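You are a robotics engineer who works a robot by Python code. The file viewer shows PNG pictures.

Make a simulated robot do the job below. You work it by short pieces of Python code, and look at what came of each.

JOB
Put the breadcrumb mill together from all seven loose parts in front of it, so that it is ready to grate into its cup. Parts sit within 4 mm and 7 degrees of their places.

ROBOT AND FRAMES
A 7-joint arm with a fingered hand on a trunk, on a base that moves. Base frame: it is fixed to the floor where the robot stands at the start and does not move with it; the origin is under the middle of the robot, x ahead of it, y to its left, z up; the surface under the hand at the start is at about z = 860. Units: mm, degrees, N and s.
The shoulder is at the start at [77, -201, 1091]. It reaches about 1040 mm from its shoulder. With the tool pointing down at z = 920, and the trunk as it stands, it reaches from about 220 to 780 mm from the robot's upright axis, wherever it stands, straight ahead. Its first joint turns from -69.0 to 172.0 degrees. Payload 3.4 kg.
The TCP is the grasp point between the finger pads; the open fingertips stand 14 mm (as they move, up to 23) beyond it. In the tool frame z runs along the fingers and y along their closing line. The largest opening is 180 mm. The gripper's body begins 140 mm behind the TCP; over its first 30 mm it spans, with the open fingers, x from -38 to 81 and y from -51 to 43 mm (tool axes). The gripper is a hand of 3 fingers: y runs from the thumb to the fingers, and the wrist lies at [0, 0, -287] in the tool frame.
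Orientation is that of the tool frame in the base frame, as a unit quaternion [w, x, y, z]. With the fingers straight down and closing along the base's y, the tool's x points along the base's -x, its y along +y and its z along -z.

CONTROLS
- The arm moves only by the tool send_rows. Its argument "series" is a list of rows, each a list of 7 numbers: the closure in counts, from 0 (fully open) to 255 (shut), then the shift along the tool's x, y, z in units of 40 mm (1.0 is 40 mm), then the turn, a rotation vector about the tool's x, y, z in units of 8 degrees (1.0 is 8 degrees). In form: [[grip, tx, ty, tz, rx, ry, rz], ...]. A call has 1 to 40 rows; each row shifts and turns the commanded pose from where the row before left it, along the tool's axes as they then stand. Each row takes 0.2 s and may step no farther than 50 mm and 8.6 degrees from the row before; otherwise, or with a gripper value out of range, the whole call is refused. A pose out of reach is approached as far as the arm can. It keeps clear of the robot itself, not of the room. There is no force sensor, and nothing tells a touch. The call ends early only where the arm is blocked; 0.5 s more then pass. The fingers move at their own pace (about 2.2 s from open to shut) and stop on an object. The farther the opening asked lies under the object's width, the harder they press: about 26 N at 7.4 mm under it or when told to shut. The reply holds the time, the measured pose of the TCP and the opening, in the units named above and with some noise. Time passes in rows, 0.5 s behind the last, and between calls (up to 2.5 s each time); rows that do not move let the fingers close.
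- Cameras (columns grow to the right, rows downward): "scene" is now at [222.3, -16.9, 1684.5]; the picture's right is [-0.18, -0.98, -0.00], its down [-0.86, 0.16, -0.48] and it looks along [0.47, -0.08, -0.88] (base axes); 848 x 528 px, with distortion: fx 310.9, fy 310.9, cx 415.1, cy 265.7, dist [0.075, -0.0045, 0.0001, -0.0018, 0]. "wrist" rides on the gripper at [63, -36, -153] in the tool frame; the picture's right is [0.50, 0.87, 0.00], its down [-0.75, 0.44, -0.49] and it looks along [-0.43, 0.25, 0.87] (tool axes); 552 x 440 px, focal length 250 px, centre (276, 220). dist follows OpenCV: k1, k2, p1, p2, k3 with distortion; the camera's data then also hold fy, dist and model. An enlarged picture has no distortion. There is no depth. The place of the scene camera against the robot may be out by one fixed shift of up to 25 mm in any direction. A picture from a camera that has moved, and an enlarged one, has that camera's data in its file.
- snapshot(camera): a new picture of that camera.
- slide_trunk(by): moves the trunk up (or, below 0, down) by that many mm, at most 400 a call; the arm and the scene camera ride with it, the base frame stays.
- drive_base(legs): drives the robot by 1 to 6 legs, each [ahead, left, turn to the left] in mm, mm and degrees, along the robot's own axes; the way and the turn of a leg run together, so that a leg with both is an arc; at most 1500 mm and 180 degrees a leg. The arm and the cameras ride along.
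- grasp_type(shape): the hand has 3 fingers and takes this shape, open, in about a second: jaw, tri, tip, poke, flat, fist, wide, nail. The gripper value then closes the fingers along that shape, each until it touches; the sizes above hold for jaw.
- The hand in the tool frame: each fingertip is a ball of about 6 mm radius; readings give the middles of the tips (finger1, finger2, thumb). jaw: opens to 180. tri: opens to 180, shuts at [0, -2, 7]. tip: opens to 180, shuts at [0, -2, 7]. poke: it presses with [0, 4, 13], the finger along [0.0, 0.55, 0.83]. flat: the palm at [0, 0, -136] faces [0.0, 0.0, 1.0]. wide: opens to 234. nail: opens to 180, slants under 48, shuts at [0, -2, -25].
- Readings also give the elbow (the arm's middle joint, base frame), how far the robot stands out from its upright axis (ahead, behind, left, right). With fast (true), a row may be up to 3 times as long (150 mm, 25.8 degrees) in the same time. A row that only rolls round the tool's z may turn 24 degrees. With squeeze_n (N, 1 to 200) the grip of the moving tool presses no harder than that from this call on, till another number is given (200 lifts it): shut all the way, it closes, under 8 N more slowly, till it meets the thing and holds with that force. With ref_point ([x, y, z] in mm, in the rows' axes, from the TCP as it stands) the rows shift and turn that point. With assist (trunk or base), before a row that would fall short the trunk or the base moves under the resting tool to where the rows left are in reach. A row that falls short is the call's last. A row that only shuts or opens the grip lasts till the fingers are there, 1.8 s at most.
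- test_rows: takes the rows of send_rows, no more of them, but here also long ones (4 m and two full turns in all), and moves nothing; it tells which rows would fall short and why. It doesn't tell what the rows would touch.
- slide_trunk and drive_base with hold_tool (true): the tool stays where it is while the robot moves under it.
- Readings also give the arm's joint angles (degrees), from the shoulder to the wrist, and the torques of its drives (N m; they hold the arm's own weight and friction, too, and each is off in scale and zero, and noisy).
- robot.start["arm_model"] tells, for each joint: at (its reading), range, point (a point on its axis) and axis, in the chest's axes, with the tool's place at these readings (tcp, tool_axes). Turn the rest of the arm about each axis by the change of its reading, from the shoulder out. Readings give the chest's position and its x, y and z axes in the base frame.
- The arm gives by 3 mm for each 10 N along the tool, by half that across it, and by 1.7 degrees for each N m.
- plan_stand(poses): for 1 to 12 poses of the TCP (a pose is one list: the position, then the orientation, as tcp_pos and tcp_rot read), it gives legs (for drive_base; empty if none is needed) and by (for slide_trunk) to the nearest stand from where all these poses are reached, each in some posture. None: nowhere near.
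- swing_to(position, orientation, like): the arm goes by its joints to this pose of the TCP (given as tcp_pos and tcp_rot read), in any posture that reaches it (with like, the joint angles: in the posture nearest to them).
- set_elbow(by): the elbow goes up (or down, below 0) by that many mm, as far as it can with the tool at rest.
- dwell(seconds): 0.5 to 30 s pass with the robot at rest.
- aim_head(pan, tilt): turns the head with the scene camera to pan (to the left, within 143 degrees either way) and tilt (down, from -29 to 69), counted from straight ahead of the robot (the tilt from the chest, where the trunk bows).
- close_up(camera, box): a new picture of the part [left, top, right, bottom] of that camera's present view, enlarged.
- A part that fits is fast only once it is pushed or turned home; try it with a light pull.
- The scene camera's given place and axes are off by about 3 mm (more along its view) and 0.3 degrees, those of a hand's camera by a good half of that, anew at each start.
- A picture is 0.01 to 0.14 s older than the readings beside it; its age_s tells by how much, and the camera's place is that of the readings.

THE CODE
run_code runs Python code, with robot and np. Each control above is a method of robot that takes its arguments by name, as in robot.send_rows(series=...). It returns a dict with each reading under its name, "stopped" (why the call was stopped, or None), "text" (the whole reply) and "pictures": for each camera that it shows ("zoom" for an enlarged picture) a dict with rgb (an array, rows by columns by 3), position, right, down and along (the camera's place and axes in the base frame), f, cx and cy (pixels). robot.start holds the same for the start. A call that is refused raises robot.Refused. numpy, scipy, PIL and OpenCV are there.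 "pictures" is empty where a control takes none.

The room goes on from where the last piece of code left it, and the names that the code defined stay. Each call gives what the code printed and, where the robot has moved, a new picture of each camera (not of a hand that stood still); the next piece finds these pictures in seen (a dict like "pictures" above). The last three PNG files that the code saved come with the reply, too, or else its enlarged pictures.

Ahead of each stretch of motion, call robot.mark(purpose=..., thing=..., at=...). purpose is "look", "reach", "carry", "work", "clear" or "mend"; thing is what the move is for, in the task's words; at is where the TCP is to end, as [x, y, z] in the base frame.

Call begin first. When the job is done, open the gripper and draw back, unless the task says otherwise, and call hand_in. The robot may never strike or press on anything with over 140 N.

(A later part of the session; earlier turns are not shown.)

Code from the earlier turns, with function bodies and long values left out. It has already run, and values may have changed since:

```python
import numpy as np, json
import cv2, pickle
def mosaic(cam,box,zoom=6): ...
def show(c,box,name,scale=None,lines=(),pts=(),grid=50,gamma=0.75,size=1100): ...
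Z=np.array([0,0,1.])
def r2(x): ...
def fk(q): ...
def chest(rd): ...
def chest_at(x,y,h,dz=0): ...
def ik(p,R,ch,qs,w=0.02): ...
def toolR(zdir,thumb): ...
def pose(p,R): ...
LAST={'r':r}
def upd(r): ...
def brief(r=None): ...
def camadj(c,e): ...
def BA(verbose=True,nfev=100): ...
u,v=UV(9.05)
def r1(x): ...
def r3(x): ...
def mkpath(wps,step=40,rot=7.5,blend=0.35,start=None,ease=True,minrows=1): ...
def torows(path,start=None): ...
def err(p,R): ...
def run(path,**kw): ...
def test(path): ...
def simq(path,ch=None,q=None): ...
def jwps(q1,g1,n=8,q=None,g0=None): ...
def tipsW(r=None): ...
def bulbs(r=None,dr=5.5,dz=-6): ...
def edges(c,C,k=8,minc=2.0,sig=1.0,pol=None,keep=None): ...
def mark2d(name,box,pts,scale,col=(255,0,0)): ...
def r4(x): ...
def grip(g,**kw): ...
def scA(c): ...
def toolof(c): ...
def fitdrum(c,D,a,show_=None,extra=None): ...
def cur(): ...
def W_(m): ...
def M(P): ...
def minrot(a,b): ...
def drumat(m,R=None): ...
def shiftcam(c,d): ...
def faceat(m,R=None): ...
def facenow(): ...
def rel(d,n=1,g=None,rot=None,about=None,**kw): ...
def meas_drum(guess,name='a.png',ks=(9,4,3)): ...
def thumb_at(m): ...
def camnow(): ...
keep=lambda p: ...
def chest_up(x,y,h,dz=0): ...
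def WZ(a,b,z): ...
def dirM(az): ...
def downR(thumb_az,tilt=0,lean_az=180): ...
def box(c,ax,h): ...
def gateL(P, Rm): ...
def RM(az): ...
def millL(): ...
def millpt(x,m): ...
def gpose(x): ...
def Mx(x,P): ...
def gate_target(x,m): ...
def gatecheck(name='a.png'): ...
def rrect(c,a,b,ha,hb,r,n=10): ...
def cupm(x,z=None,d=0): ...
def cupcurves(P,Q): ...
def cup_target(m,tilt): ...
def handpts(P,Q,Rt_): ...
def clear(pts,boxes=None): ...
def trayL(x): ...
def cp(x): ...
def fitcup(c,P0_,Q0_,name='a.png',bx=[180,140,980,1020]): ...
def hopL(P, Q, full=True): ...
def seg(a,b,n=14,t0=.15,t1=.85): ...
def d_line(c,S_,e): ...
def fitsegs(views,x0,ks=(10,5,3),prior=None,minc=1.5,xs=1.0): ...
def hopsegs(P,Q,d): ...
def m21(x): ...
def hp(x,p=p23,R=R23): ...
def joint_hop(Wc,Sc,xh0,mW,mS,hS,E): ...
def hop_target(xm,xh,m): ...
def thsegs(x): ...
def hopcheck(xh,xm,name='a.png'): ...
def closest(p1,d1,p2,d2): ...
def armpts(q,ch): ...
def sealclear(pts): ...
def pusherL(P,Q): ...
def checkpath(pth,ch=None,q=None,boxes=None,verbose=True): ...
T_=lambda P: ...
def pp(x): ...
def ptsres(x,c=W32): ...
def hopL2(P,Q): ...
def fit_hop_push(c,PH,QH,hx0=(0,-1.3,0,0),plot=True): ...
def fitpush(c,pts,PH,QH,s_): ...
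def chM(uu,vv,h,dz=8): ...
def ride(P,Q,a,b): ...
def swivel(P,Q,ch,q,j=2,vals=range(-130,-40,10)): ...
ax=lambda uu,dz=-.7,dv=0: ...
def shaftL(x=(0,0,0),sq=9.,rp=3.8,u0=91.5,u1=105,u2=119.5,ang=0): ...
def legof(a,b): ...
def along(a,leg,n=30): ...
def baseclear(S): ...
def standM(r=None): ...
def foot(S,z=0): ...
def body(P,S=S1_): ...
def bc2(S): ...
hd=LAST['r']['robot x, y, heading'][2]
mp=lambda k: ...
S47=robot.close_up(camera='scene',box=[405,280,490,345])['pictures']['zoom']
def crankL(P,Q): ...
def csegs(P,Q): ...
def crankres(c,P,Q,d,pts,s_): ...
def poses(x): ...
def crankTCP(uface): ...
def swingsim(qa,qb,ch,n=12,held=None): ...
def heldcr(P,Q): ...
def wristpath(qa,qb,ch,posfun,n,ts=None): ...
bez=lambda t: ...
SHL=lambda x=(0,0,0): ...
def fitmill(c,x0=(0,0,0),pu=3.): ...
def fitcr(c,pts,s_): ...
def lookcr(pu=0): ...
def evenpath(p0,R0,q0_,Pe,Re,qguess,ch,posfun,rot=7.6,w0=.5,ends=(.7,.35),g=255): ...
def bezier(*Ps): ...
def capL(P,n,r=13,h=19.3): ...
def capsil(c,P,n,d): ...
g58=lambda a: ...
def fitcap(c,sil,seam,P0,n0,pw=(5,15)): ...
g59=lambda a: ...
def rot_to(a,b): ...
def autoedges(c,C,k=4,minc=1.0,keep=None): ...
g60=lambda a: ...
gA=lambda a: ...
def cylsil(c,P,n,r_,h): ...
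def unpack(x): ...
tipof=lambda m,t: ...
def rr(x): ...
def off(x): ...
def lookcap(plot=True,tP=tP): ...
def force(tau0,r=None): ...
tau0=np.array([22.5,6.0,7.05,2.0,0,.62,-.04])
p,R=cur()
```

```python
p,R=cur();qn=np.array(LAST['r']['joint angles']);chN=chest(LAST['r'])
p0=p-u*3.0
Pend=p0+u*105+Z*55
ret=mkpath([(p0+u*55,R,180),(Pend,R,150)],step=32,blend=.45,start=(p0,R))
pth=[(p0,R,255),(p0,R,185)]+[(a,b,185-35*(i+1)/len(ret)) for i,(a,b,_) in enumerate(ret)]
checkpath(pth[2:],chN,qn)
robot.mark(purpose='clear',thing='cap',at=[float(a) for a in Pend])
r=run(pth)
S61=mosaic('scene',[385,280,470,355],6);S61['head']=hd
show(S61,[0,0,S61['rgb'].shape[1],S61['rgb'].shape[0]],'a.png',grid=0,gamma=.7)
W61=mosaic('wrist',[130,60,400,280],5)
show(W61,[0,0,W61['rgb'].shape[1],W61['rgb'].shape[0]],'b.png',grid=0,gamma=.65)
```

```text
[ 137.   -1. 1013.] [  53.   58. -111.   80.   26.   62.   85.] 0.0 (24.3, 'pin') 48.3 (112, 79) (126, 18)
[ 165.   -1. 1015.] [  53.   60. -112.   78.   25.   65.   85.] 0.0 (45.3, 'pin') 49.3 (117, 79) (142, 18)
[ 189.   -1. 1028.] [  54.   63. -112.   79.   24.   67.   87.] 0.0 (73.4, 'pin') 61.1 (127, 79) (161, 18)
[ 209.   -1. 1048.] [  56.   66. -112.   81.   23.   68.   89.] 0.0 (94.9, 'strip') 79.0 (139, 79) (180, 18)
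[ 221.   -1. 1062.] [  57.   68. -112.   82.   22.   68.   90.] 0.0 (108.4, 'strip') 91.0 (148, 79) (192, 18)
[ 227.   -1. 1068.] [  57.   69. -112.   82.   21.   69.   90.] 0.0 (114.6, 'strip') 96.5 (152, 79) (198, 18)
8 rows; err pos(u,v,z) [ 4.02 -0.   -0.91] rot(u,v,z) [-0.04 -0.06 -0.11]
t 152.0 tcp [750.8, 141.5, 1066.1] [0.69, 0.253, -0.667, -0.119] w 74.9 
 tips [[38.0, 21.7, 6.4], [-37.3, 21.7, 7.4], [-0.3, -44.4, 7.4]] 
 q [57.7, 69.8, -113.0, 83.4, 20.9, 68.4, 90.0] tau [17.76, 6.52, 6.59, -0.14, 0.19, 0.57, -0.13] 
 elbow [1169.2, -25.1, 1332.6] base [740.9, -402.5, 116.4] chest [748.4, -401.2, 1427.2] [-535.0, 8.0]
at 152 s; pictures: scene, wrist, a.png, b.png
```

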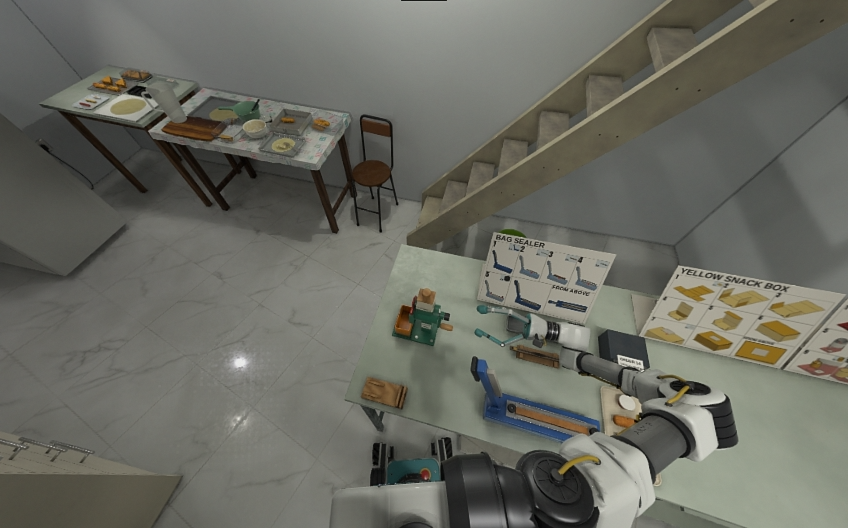

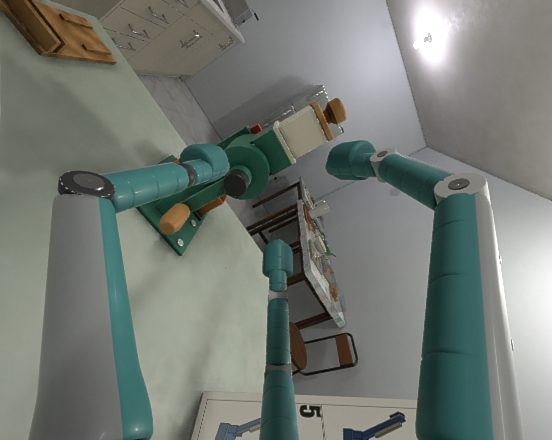

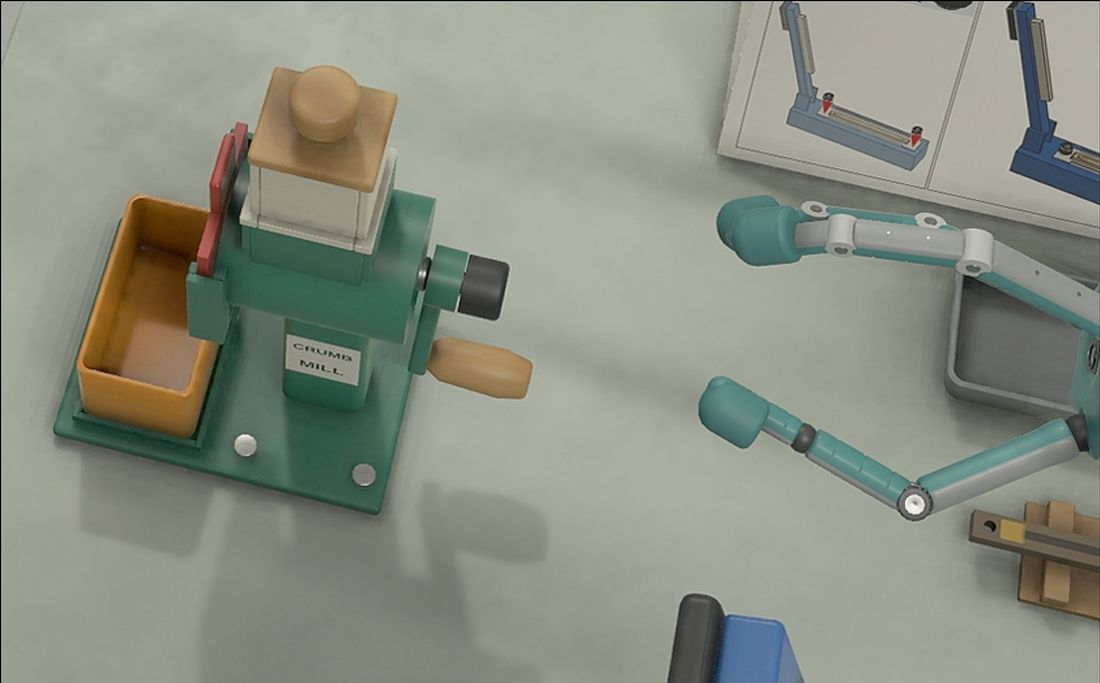

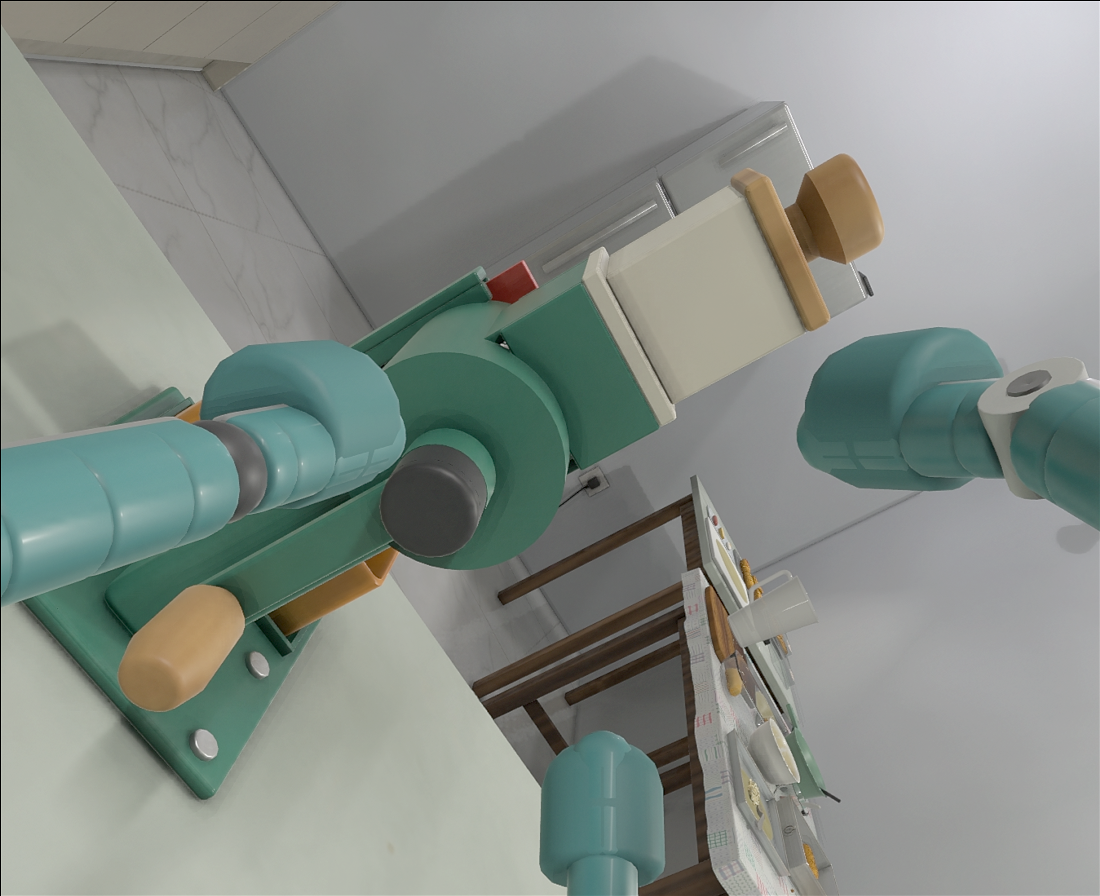

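```python
S62=robot.close_up(camera='scene',box=[405,280,490,345])['pictures']['zoom'];S62['head']=hd
# same view as before the crank went on, laid over it by the column's label
a=cv2.cvtColor(S47['rgb'],cv2.COLOR_RGB2GRAY).astype(np.float32);b=cv2.cvtColor(S62['rgb'],cv2.COLOR_RGB2GRAY).astype(np.float32)
def shift(bx):
    x0,y0,x1,y1=bx;m=cv2.matchTemplate(b[y0-20:y1+20,max(0,x0-20):x1+20],a[y0:y1,x0:x1],cv2.TM_CCOEFF_NORMED);_,mx,_,l=cv2.minMaxLoc(m);return (l[0]+max(0,x0-20)-x0,l[1]-20,round(mx,2))
for n,bx in dict(label=(215,350,305,415),screw=(155,450,200,490),post=(112,295,165,365),plate=(135,130,185,280),cup=(25,400,135,465),flange=(172,215,315,275),pusher=(180,75,340,210)).items():print(n,shift(bx))
show(S62,[290,200,520,420],'a.png',grid=0,gamma=.6)
show(S62,[0,60,340,500],'b.png',grid=0,gamma=.7)
W62=robot.close_up(camera='wrist',box=[255,88,355,168])['pictures']['zoom'];show(W62,[0,0,552,440],'c.png',grid=0,gamma=.7)
```

```text
label (-6, -7, 0.97)
screw (-5, -7, 0.98)
post (-7, -8, 0.97)
plate (-8, -9, 0.98)
cup (-6, -7, 0.99)
flange (-7, -9, 0.98)
pusher (-8, -10, 0.98)
at 152 s; pictures: a.png, b.png, c.png
```

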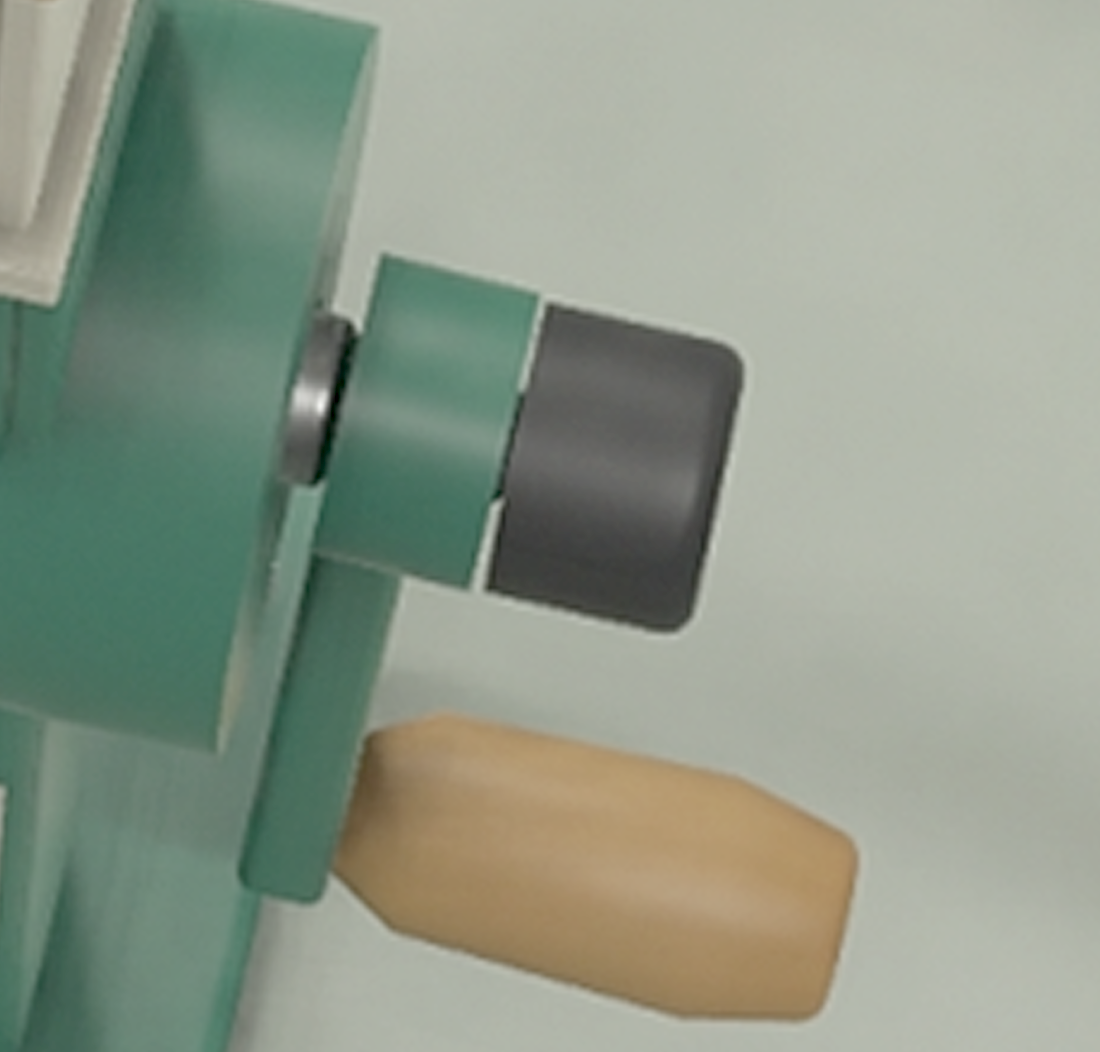

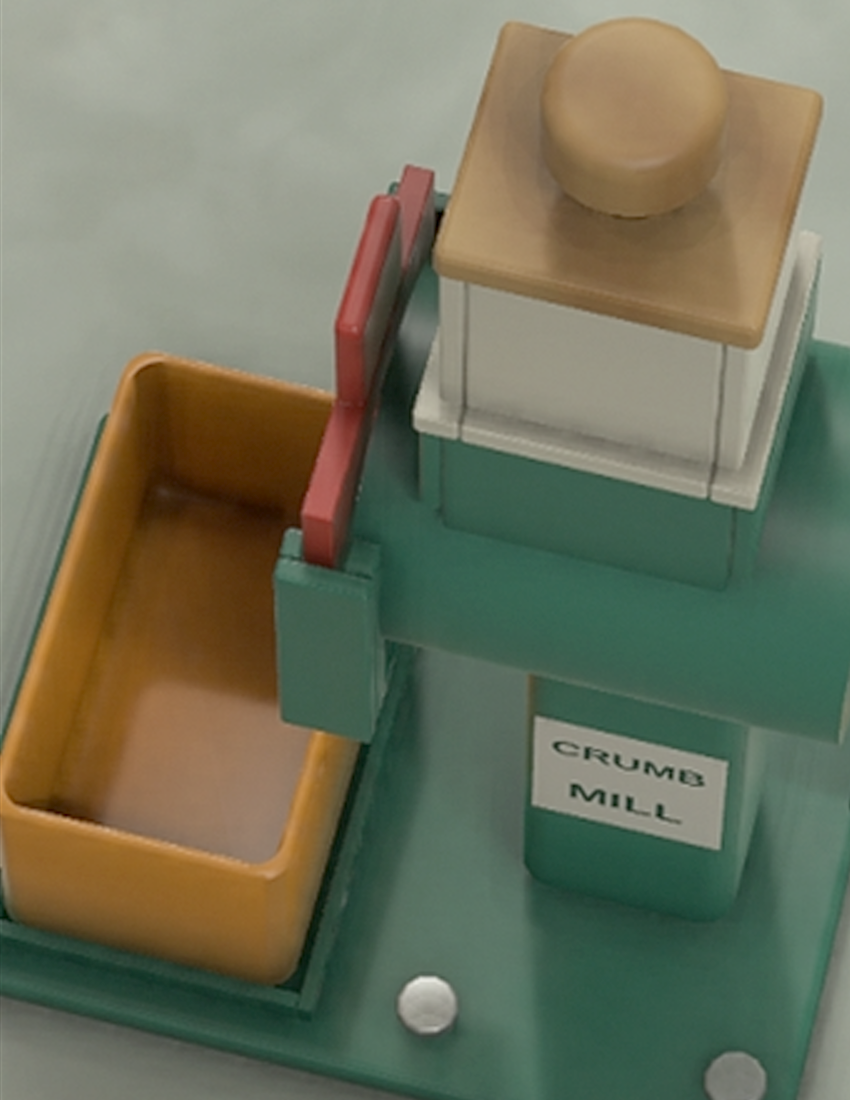

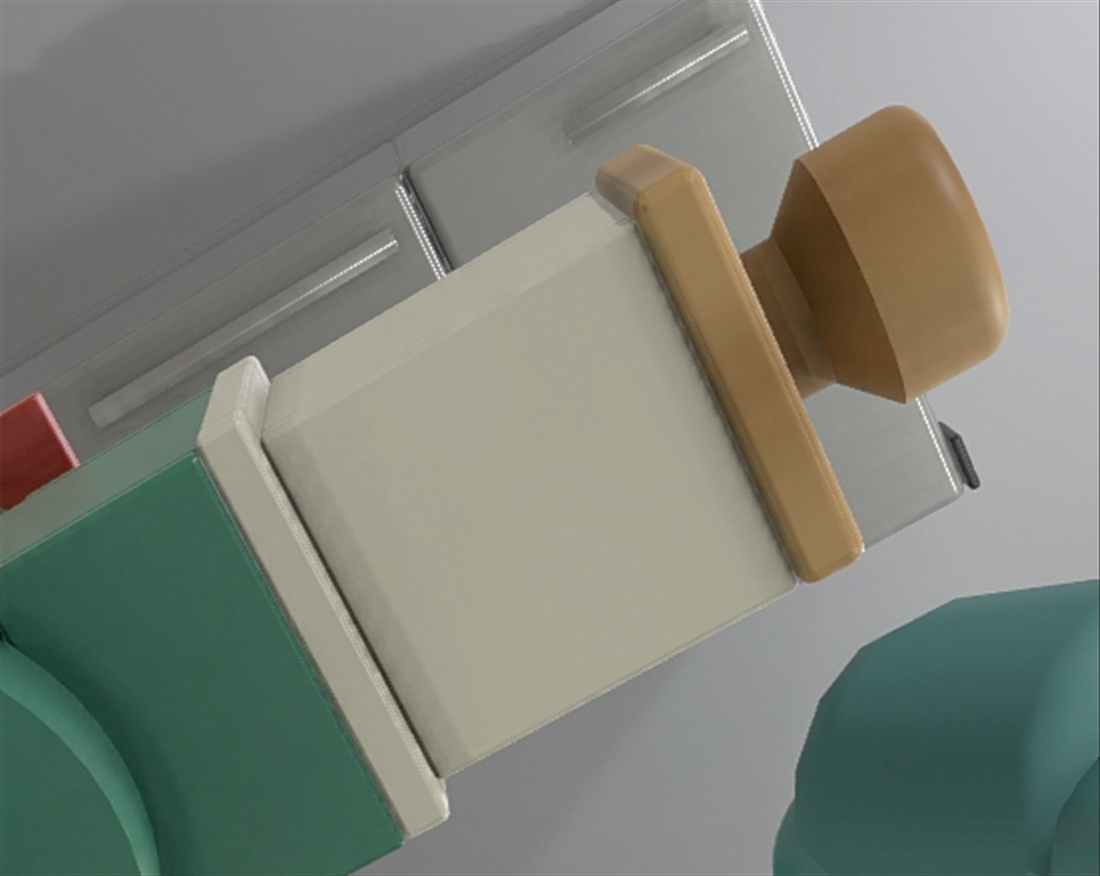

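Request:
hand_in()

```text
Handed in.
```

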